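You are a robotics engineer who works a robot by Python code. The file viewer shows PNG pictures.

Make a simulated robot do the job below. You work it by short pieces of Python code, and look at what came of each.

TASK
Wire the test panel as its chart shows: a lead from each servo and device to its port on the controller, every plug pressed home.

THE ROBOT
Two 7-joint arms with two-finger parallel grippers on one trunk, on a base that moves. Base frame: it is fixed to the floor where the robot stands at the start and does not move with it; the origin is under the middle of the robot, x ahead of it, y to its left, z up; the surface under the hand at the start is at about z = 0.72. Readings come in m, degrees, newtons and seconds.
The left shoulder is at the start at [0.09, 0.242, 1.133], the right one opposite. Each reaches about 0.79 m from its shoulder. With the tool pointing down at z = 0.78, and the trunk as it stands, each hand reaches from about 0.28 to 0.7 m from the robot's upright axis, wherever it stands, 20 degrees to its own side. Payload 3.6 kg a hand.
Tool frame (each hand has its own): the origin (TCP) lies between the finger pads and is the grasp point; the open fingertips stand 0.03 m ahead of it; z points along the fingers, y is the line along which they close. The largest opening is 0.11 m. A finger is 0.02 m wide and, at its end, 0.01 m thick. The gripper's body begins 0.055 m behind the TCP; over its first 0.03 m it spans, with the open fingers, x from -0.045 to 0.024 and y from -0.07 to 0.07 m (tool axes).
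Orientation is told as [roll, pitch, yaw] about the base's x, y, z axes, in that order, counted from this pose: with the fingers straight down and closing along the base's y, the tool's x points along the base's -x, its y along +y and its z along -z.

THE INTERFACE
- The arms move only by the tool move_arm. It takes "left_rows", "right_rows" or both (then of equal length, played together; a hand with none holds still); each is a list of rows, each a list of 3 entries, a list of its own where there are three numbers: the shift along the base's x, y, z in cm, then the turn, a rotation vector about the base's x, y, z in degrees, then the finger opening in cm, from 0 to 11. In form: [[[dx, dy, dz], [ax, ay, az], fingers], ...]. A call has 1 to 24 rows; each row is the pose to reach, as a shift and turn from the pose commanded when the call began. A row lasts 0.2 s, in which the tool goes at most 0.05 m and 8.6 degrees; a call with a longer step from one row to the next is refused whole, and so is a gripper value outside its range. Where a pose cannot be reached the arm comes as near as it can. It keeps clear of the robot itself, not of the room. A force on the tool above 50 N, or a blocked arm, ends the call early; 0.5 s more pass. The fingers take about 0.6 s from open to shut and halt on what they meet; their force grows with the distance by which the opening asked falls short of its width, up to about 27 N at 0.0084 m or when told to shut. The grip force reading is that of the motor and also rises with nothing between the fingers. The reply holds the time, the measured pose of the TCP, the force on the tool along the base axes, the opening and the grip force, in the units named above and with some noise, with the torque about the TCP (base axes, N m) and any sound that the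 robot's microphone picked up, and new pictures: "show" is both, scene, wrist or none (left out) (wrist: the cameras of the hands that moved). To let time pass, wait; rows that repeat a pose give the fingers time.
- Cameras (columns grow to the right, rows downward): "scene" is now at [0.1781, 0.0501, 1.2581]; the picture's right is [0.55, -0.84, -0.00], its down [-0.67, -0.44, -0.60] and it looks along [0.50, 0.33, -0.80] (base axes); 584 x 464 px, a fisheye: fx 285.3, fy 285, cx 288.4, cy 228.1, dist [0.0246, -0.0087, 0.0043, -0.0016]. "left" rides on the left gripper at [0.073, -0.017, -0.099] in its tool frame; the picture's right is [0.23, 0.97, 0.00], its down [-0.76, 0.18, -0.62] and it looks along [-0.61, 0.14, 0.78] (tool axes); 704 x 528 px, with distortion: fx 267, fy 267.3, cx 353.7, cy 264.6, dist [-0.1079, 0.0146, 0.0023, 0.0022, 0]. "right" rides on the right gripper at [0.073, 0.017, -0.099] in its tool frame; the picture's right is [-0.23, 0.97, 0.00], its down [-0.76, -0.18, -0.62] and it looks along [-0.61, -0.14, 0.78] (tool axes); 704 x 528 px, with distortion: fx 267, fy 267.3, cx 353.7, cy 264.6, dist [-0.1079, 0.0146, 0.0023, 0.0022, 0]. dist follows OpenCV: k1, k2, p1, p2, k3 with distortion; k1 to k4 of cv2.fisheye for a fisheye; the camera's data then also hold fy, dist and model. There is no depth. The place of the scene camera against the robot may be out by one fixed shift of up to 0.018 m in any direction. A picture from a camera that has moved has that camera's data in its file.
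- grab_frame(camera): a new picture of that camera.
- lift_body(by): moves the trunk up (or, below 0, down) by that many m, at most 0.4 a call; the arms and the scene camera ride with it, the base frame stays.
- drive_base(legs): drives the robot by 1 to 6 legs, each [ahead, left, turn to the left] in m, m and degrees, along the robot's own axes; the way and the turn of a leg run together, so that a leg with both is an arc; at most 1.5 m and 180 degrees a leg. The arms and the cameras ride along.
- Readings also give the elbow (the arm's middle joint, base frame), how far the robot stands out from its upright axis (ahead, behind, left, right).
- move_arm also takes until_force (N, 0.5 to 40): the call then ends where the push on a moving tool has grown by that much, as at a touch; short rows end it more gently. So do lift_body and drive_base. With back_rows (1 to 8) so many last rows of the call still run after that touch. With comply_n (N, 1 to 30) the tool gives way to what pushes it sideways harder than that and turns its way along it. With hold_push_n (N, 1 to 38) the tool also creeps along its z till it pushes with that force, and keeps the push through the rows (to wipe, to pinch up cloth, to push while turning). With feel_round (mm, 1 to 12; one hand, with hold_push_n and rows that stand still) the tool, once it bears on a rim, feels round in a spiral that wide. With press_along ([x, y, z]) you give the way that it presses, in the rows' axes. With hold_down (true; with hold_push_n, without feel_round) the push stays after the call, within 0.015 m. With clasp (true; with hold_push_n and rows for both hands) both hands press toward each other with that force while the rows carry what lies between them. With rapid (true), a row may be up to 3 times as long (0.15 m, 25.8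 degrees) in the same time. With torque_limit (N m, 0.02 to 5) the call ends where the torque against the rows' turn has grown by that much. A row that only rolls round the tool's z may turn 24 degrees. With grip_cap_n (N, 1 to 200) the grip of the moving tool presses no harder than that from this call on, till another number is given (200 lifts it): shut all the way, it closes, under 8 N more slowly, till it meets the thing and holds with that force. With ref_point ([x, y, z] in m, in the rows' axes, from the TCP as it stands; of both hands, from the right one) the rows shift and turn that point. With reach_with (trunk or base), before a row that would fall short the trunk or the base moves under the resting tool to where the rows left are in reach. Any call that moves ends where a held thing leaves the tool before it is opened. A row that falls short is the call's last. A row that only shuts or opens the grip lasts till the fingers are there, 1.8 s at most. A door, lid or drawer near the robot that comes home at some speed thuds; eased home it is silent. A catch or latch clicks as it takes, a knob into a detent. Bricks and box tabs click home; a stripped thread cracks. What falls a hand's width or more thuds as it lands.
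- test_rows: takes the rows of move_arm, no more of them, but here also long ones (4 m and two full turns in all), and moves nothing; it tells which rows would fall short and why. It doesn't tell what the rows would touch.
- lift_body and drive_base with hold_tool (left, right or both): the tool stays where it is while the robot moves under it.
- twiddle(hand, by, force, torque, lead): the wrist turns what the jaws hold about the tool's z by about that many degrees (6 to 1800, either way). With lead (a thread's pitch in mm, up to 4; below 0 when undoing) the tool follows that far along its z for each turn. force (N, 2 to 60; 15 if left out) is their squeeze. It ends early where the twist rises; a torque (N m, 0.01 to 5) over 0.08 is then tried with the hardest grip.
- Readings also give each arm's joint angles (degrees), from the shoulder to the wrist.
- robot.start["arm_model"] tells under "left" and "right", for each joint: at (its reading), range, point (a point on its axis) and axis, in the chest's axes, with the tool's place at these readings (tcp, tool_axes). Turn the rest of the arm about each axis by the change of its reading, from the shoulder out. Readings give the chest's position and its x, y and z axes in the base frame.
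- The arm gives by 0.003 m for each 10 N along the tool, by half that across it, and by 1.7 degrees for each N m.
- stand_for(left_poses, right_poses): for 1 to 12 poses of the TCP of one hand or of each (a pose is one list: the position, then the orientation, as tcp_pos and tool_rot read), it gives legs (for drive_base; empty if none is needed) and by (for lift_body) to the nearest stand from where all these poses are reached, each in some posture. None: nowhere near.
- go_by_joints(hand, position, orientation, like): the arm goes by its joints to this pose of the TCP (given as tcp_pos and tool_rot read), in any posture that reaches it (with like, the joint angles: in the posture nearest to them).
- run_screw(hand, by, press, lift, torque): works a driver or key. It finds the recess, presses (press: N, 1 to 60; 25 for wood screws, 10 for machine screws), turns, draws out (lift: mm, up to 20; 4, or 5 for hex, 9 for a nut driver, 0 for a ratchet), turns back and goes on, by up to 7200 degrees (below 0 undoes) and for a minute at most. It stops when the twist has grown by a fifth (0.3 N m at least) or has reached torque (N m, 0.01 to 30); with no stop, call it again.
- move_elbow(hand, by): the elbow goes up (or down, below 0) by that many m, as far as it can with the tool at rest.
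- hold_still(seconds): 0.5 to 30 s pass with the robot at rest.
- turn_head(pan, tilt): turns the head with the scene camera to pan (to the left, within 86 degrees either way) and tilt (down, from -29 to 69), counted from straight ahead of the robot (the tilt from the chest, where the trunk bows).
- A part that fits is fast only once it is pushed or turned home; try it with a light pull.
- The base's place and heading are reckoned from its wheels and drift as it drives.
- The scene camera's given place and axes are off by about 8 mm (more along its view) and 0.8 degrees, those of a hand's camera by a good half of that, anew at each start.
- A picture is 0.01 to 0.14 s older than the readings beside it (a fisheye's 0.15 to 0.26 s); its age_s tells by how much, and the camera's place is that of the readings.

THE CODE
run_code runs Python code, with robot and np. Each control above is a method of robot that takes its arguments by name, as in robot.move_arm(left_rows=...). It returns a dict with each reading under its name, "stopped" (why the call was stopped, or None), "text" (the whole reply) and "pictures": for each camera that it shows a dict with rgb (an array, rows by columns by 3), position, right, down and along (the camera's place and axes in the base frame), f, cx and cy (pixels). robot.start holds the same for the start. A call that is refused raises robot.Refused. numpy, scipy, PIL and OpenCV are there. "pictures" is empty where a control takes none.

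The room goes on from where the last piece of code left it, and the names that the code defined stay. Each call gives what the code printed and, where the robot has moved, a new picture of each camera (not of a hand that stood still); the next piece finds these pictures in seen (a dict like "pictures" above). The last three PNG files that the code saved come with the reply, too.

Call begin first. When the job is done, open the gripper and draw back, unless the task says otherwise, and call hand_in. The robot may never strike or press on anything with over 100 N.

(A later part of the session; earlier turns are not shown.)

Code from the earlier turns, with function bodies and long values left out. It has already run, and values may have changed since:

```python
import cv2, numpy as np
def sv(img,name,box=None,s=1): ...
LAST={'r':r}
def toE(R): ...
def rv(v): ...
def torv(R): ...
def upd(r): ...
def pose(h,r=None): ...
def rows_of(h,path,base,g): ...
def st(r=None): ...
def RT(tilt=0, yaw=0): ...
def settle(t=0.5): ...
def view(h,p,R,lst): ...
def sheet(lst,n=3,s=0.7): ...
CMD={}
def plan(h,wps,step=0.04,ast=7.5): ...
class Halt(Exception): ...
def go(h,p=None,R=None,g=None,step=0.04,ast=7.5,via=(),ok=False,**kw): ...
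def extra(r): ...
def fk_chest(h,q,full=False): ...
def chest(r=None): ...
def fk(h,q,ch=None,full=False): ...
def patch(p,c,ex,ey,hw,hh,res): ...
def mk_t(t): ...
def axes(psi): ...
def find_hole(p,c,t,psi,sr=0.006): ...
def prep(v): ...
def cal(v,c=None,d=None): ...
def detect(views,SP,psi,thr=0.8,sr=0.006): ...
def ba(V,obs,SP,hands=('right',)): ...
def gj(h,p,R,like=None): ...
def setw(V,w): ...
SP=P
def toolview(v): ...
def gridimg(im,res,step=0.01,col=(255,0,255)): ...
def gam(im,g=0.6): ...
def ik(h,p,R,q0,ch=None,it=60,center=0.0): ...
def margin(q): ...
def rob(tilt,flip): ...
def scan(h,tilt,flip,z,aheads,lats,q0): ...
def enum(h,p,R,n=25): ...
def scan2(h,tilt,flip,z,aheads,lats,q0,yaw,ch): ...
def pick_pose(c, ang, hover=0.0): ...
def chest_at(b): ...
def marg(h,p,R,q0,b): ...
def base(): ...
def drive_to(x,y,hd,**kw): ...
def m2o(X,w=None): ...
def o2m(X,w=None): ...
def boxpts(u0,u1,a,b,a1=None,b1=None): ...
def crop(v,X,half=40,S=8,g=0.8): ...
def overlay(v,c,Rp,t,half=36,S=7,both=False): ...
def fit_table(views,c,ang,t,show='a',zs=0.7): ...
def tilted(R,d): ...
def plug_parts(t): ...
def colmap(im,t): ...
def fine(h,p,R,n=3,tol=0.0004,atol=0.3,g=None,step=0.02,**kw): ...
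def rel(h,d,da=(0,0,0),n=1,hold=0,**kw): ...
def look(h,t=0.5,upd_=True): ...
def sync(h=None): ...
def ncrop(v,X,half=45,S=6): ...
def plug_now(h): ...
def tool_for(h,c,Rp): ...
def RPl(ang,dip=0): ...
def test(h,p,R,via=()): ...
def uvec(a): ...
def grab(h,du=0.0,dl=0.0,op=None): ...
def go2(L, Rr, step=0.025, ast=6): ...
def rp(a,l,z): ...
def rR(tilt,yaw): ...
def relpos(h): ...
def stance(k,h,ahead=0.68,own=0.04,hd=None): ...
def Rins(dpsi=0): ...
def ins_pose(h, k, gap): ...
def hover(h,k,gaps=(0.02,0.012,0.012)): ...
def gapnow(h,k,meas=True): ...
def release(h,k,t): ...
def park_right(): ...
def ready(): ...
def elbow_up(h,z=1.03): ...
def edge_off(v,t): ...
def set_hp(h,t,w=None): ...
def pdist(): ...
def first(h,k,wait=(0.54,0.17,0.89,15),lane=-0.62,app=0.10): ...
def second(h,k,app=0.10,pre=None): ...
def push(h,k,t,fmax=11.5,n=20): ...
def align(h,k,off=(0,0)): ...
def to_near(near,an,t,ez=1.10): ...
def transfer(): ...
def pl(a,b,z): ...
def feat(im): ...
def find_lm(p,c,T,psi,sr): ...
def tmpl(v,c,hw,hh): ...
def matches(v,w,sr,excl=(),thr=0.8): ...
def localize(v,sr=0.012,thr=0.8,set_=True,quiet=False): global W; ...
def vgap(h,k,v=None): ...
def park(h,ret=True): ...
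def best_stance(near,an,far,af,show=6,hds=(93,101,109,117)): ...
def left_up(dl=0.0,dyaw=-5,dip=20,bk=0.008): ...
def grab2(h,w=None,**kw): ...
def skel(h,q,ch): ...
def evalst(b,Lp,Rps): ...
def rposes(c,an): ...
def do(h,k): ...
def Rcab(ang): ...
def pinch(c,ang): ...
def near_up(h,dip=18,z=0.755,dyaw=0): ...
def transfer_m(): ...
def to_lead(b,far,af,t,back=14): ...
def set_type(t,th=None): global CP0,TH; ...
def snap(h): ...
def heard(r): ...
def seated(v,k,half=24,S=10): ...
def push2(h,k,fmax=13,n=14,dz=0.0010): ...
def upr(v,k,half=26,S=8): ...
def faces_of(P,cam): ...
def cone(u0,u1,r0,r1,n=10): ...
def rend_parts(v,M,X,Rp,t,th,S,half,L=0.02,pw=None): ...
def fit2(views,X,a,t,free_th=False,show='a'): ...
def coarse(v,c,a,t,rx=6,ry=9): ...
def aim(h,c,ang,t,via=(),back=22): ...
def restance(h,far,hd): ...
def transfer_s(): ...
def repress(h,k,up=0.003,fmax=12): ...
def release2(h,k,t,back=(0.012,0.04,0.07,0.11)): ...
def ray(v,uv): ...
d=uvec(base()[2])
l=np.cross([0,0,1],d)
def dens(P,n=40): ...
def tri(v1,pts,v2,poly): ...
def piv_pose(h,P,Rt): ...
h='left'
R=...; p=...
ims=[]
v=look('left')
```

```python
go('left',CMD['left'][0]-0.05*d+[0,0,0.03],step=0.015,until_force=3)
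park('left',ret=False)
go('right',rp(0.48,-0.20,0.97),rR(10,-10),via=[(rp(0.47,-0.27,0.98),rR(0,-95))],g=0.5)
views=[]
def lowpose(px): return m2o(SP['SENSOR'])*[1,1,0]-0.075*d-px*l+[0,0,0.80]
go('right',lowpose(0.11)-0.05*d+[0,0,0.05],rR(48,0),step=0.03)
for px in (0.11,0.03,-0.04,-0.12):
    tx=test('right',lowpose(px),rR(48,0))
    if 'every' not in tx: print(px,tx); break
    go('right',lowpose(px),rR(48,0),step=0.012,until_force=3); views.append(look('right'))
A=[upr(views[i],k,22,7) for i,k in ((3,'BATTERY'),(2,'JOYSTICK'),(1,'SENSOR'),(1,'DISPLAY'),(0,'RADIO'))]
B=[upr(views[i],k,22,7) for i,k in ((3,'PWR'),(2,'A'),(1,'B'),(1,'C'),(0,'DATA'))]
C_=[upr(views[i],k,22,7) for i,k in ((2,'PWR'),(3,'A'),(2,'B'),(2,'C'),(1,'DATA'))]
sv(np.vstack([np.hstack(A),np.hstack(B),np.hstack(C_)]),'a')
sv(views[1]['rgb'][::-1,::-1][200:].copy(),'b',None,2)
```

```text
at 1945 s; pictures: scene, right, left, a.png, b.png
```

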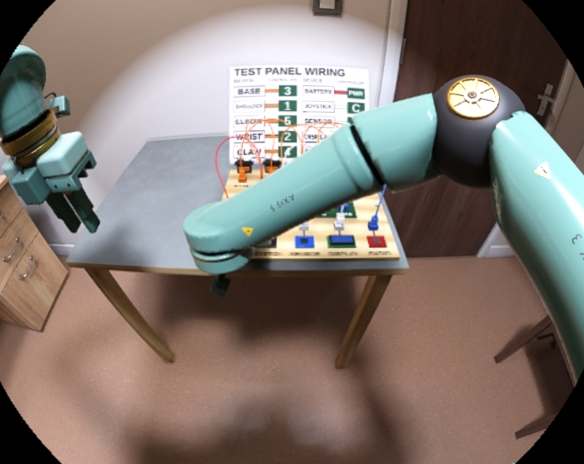

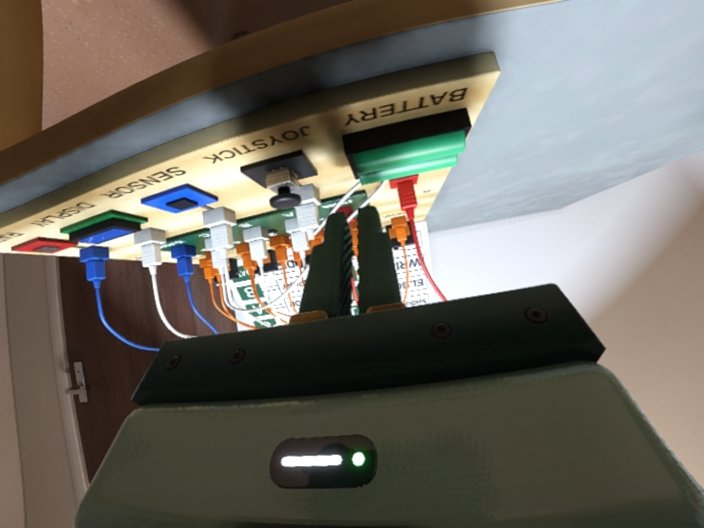

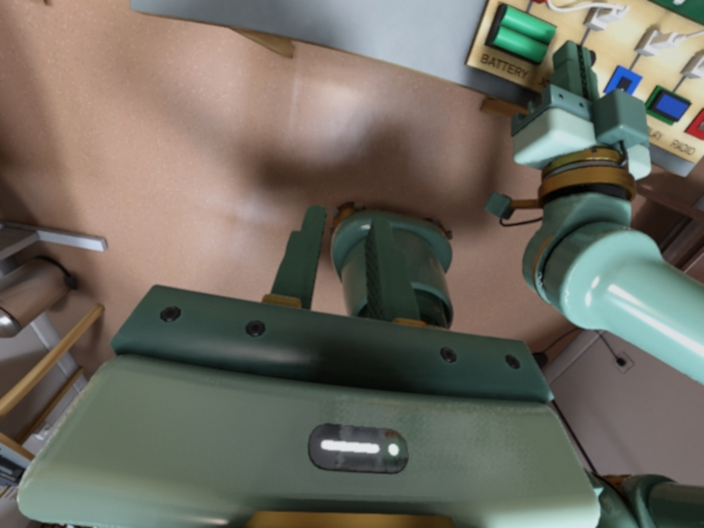

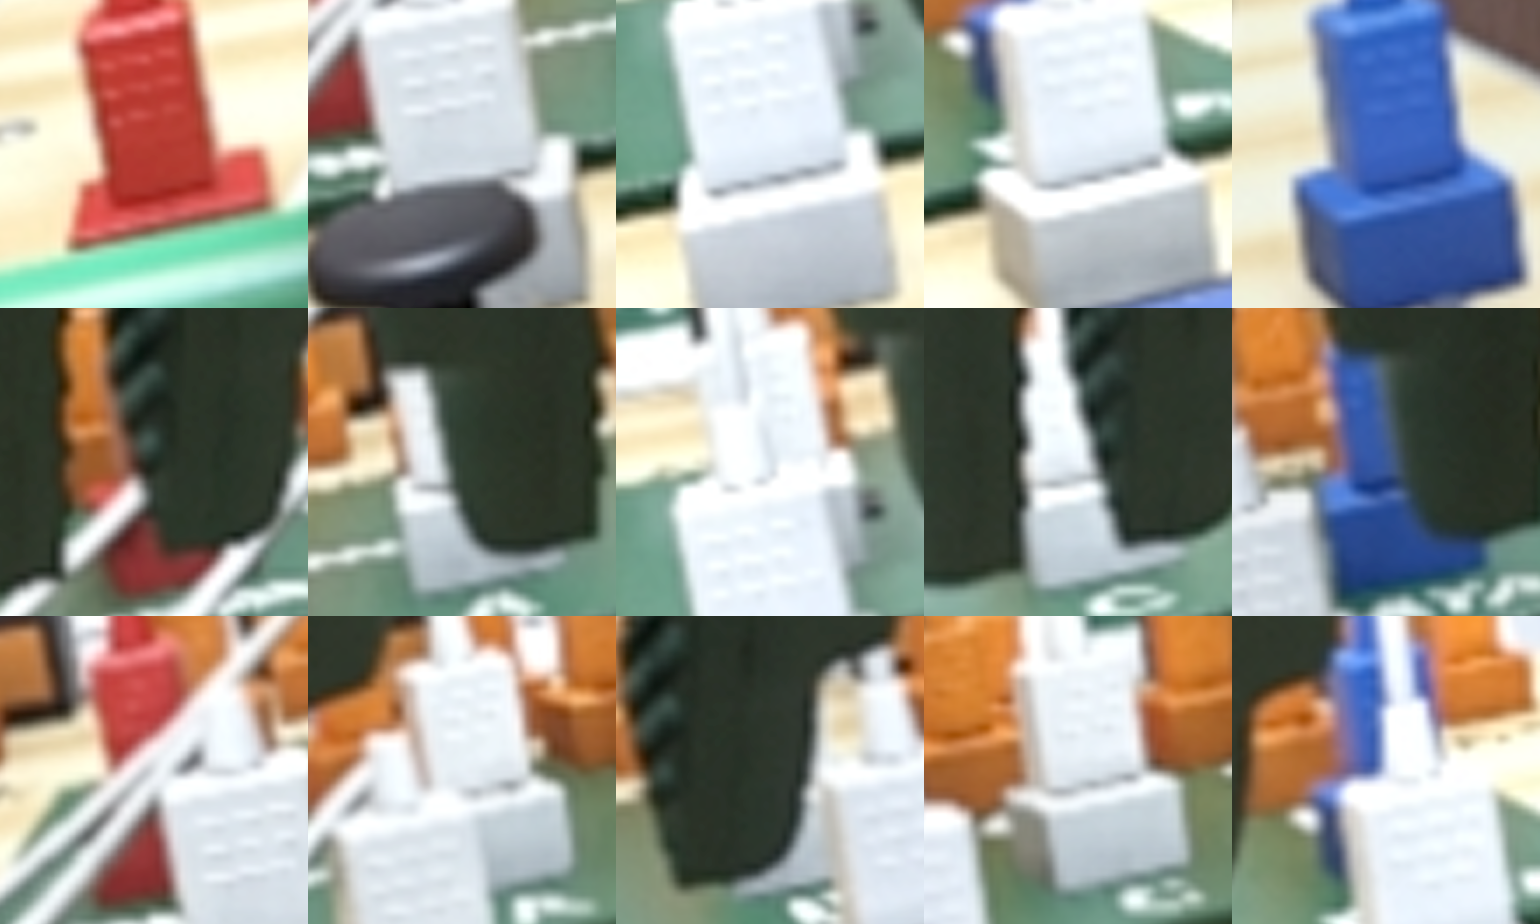

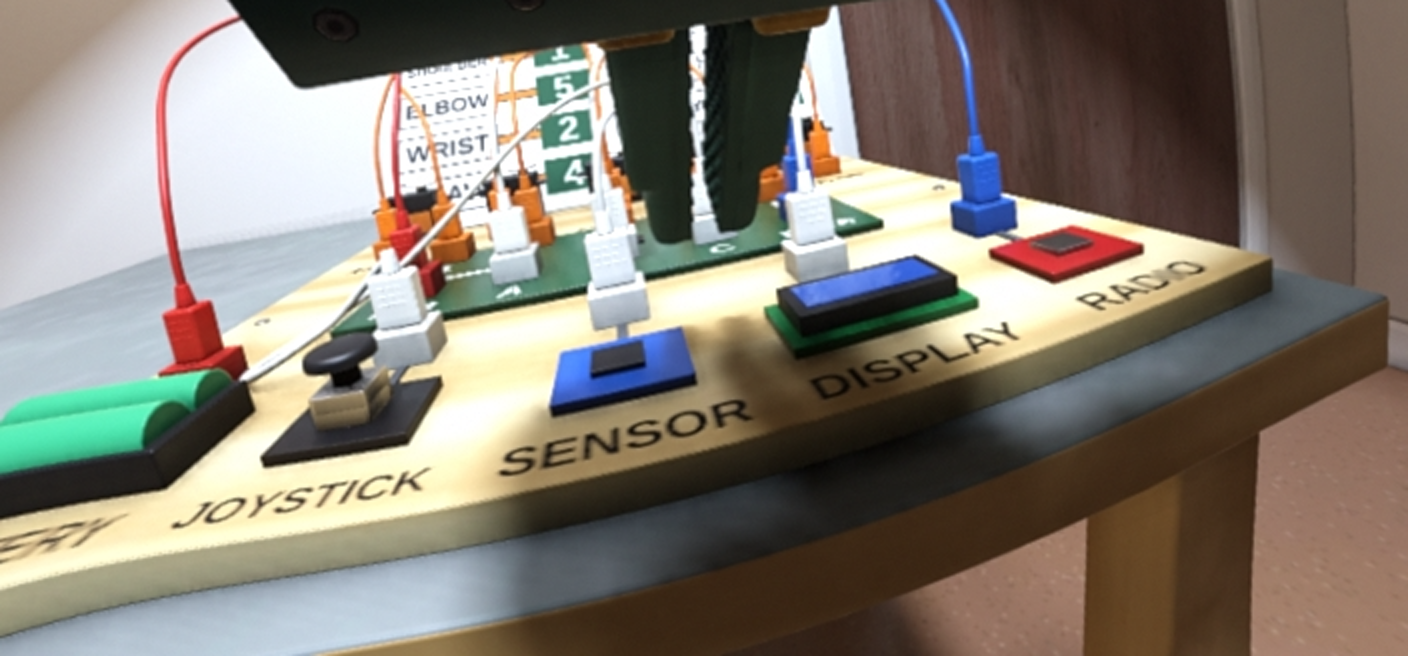

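```python
go('right',lowpose(-0.125)-0.01*d+[0,0,0.035],rR(48,0),g=9,step=0.012,until_force=3); views.append(look('right'))
go('right',lowpose(0.025)-0.01*d+[0,0,0.035],rR(48,0),step=0.015,until_force=3); views.append(look('right'))
A=[upr(views[i],k,22,7) for i,k in ((1,'JOYSTICK'),(4,'JOYSTICK'),(4,'PWR'),(0,'PWR'),(5,'B'))]
B=[upr(views[i],k,22,7) for i,k in ((0,'B'),(3,'B'),(2,'DATA'),(3,'DATA'),(5,'C'))]
sv(np.vstack([np.hstack(A),np.hstack(B)]),'a')
go('right',rp(0.56,-0.06,0.98),rR(45,0),step=0.03)
vf=look('right'); sv(vf['rgb'][::-1,::-1][230:,100:620].copy(),'b',None,3)
```

```text
at 1956 s; pictures: scene, right, a.png, b.png
```

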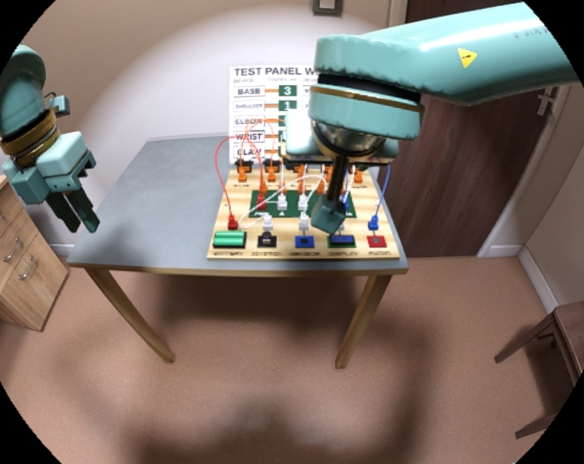

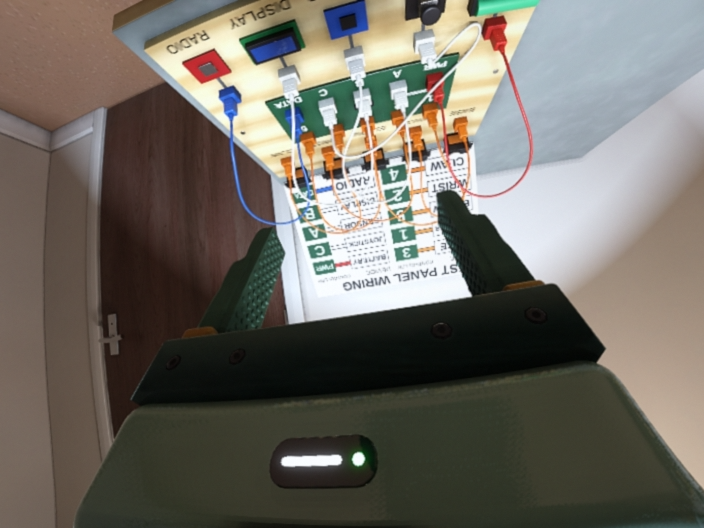

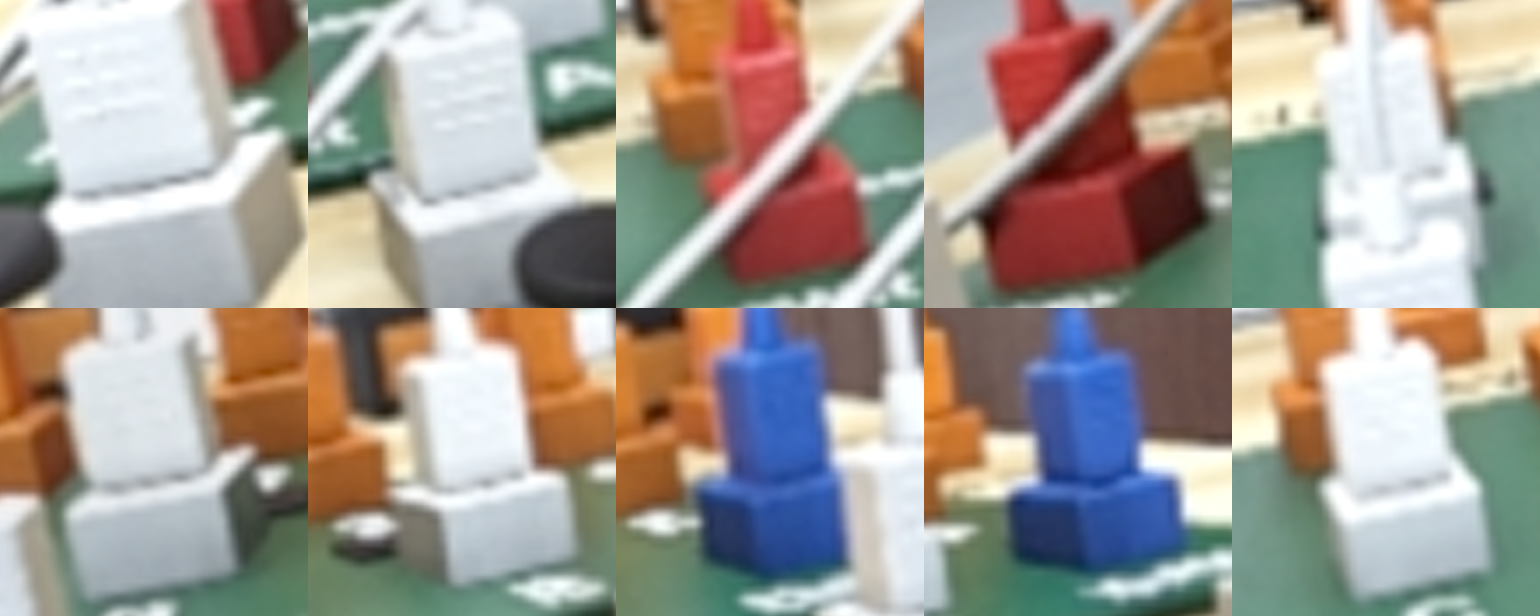

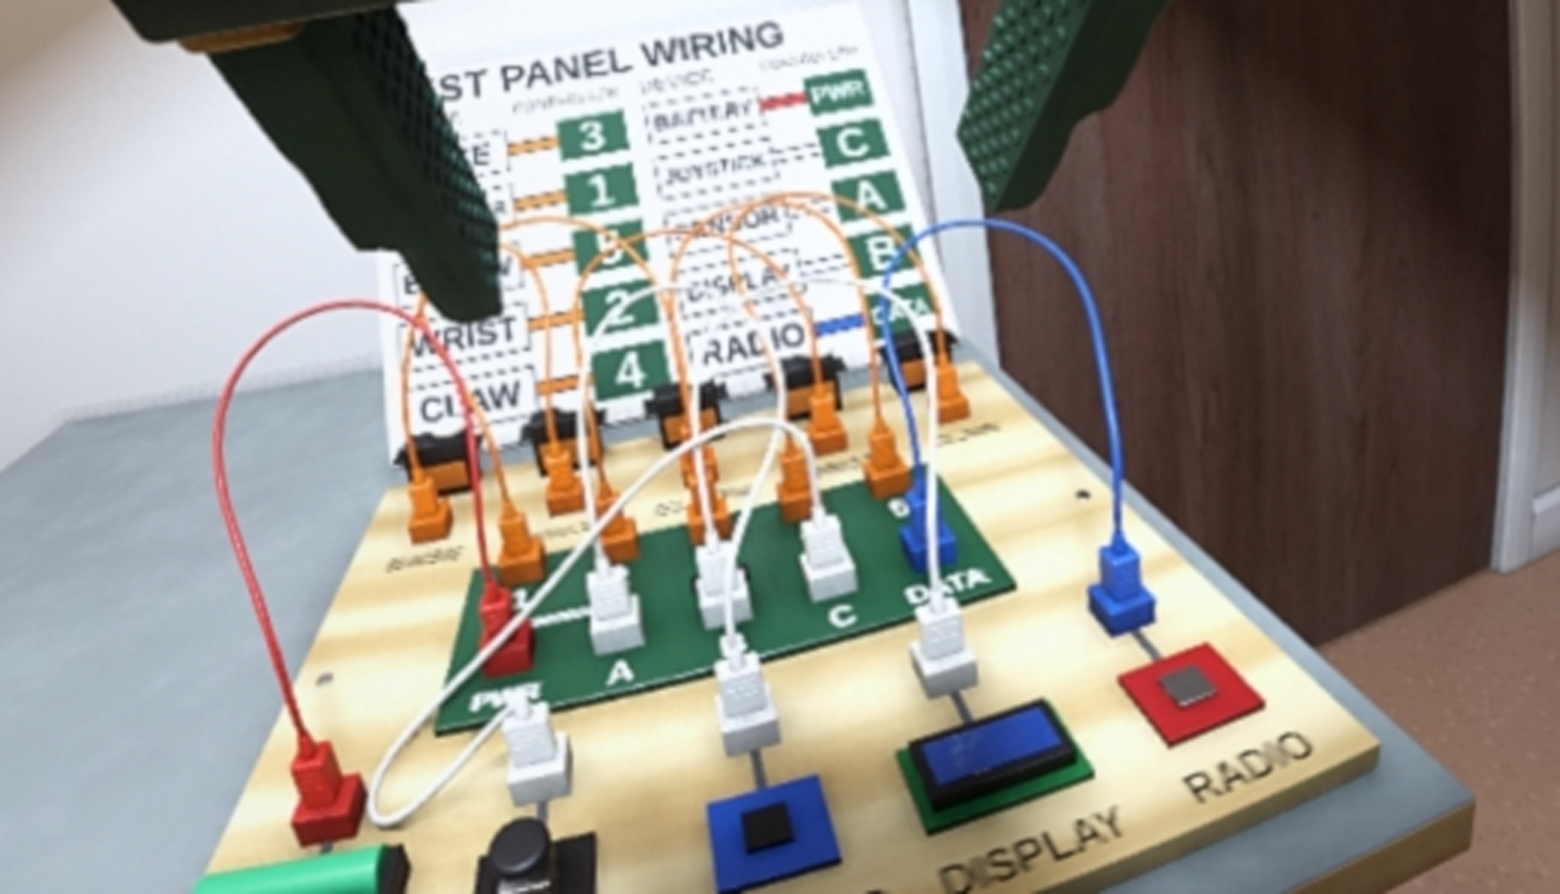

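```python
go('right',rp(0.45,-0.27,0.98),rR(10,-10),g=8,step=0.03)
go('left',rp(0.45,0.27,0.98),rR(5,180),g=8)
r=robot.hold_still(seconds=5); print([l_ for l_ in r['text'].split('\n') if 'heard' in l_], r['left_mean force'], r['right_mean force'], r['left_finger_gap'], r['right_finger_gap'])
sv(snap('scene')['rgb'],'a',(190,50,430,280),5)
```

```text
[] [0.0, -0.06, 0.03] [0.08, 0.02, -0.17] 0.0803 0.08
at 1964 s; pictures: scene, right, left, a.png
```

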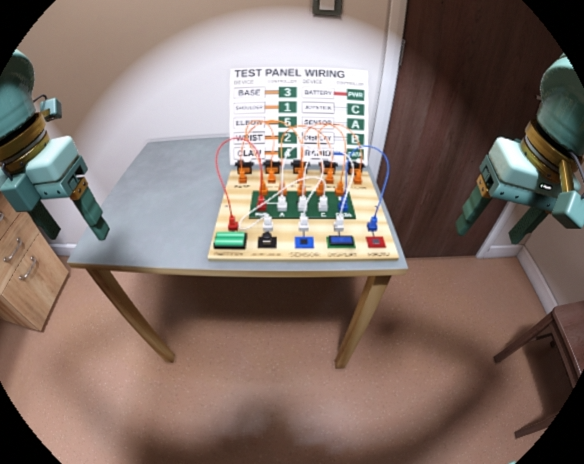

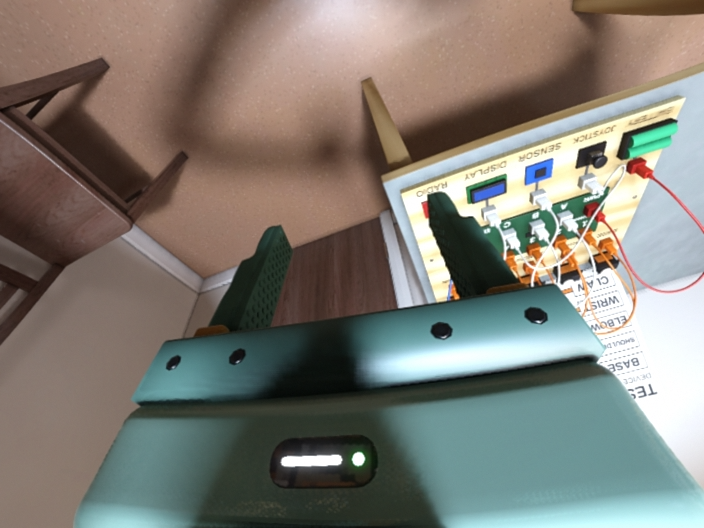

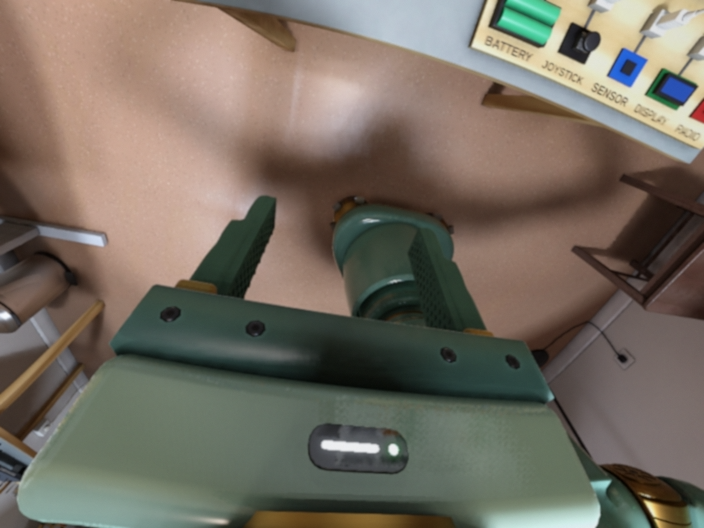

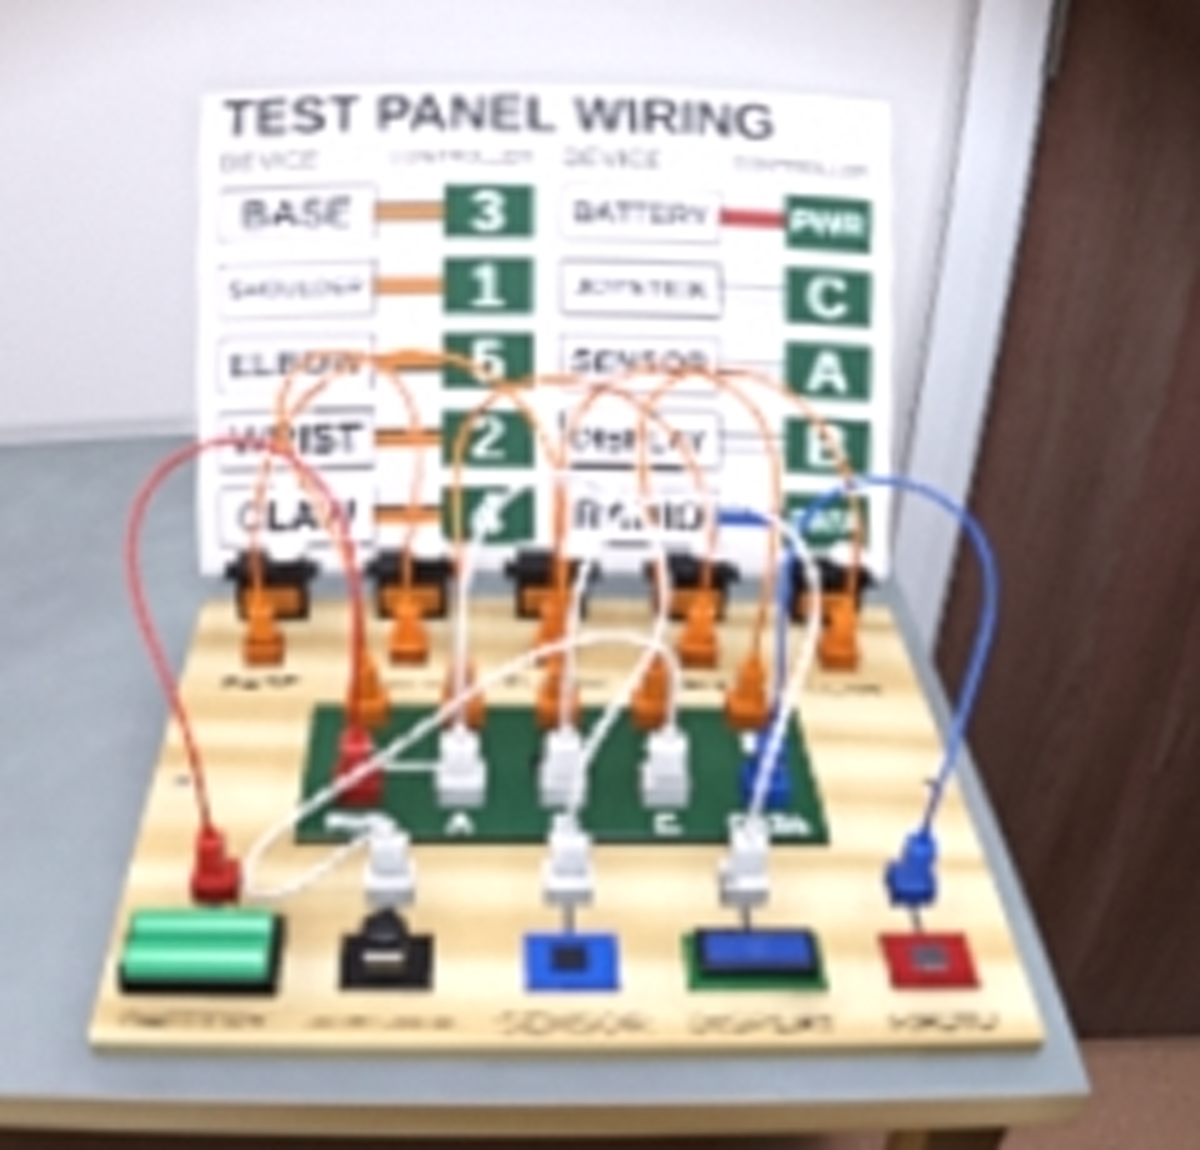

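Request:
hand_in()

```text
Handed in.
```

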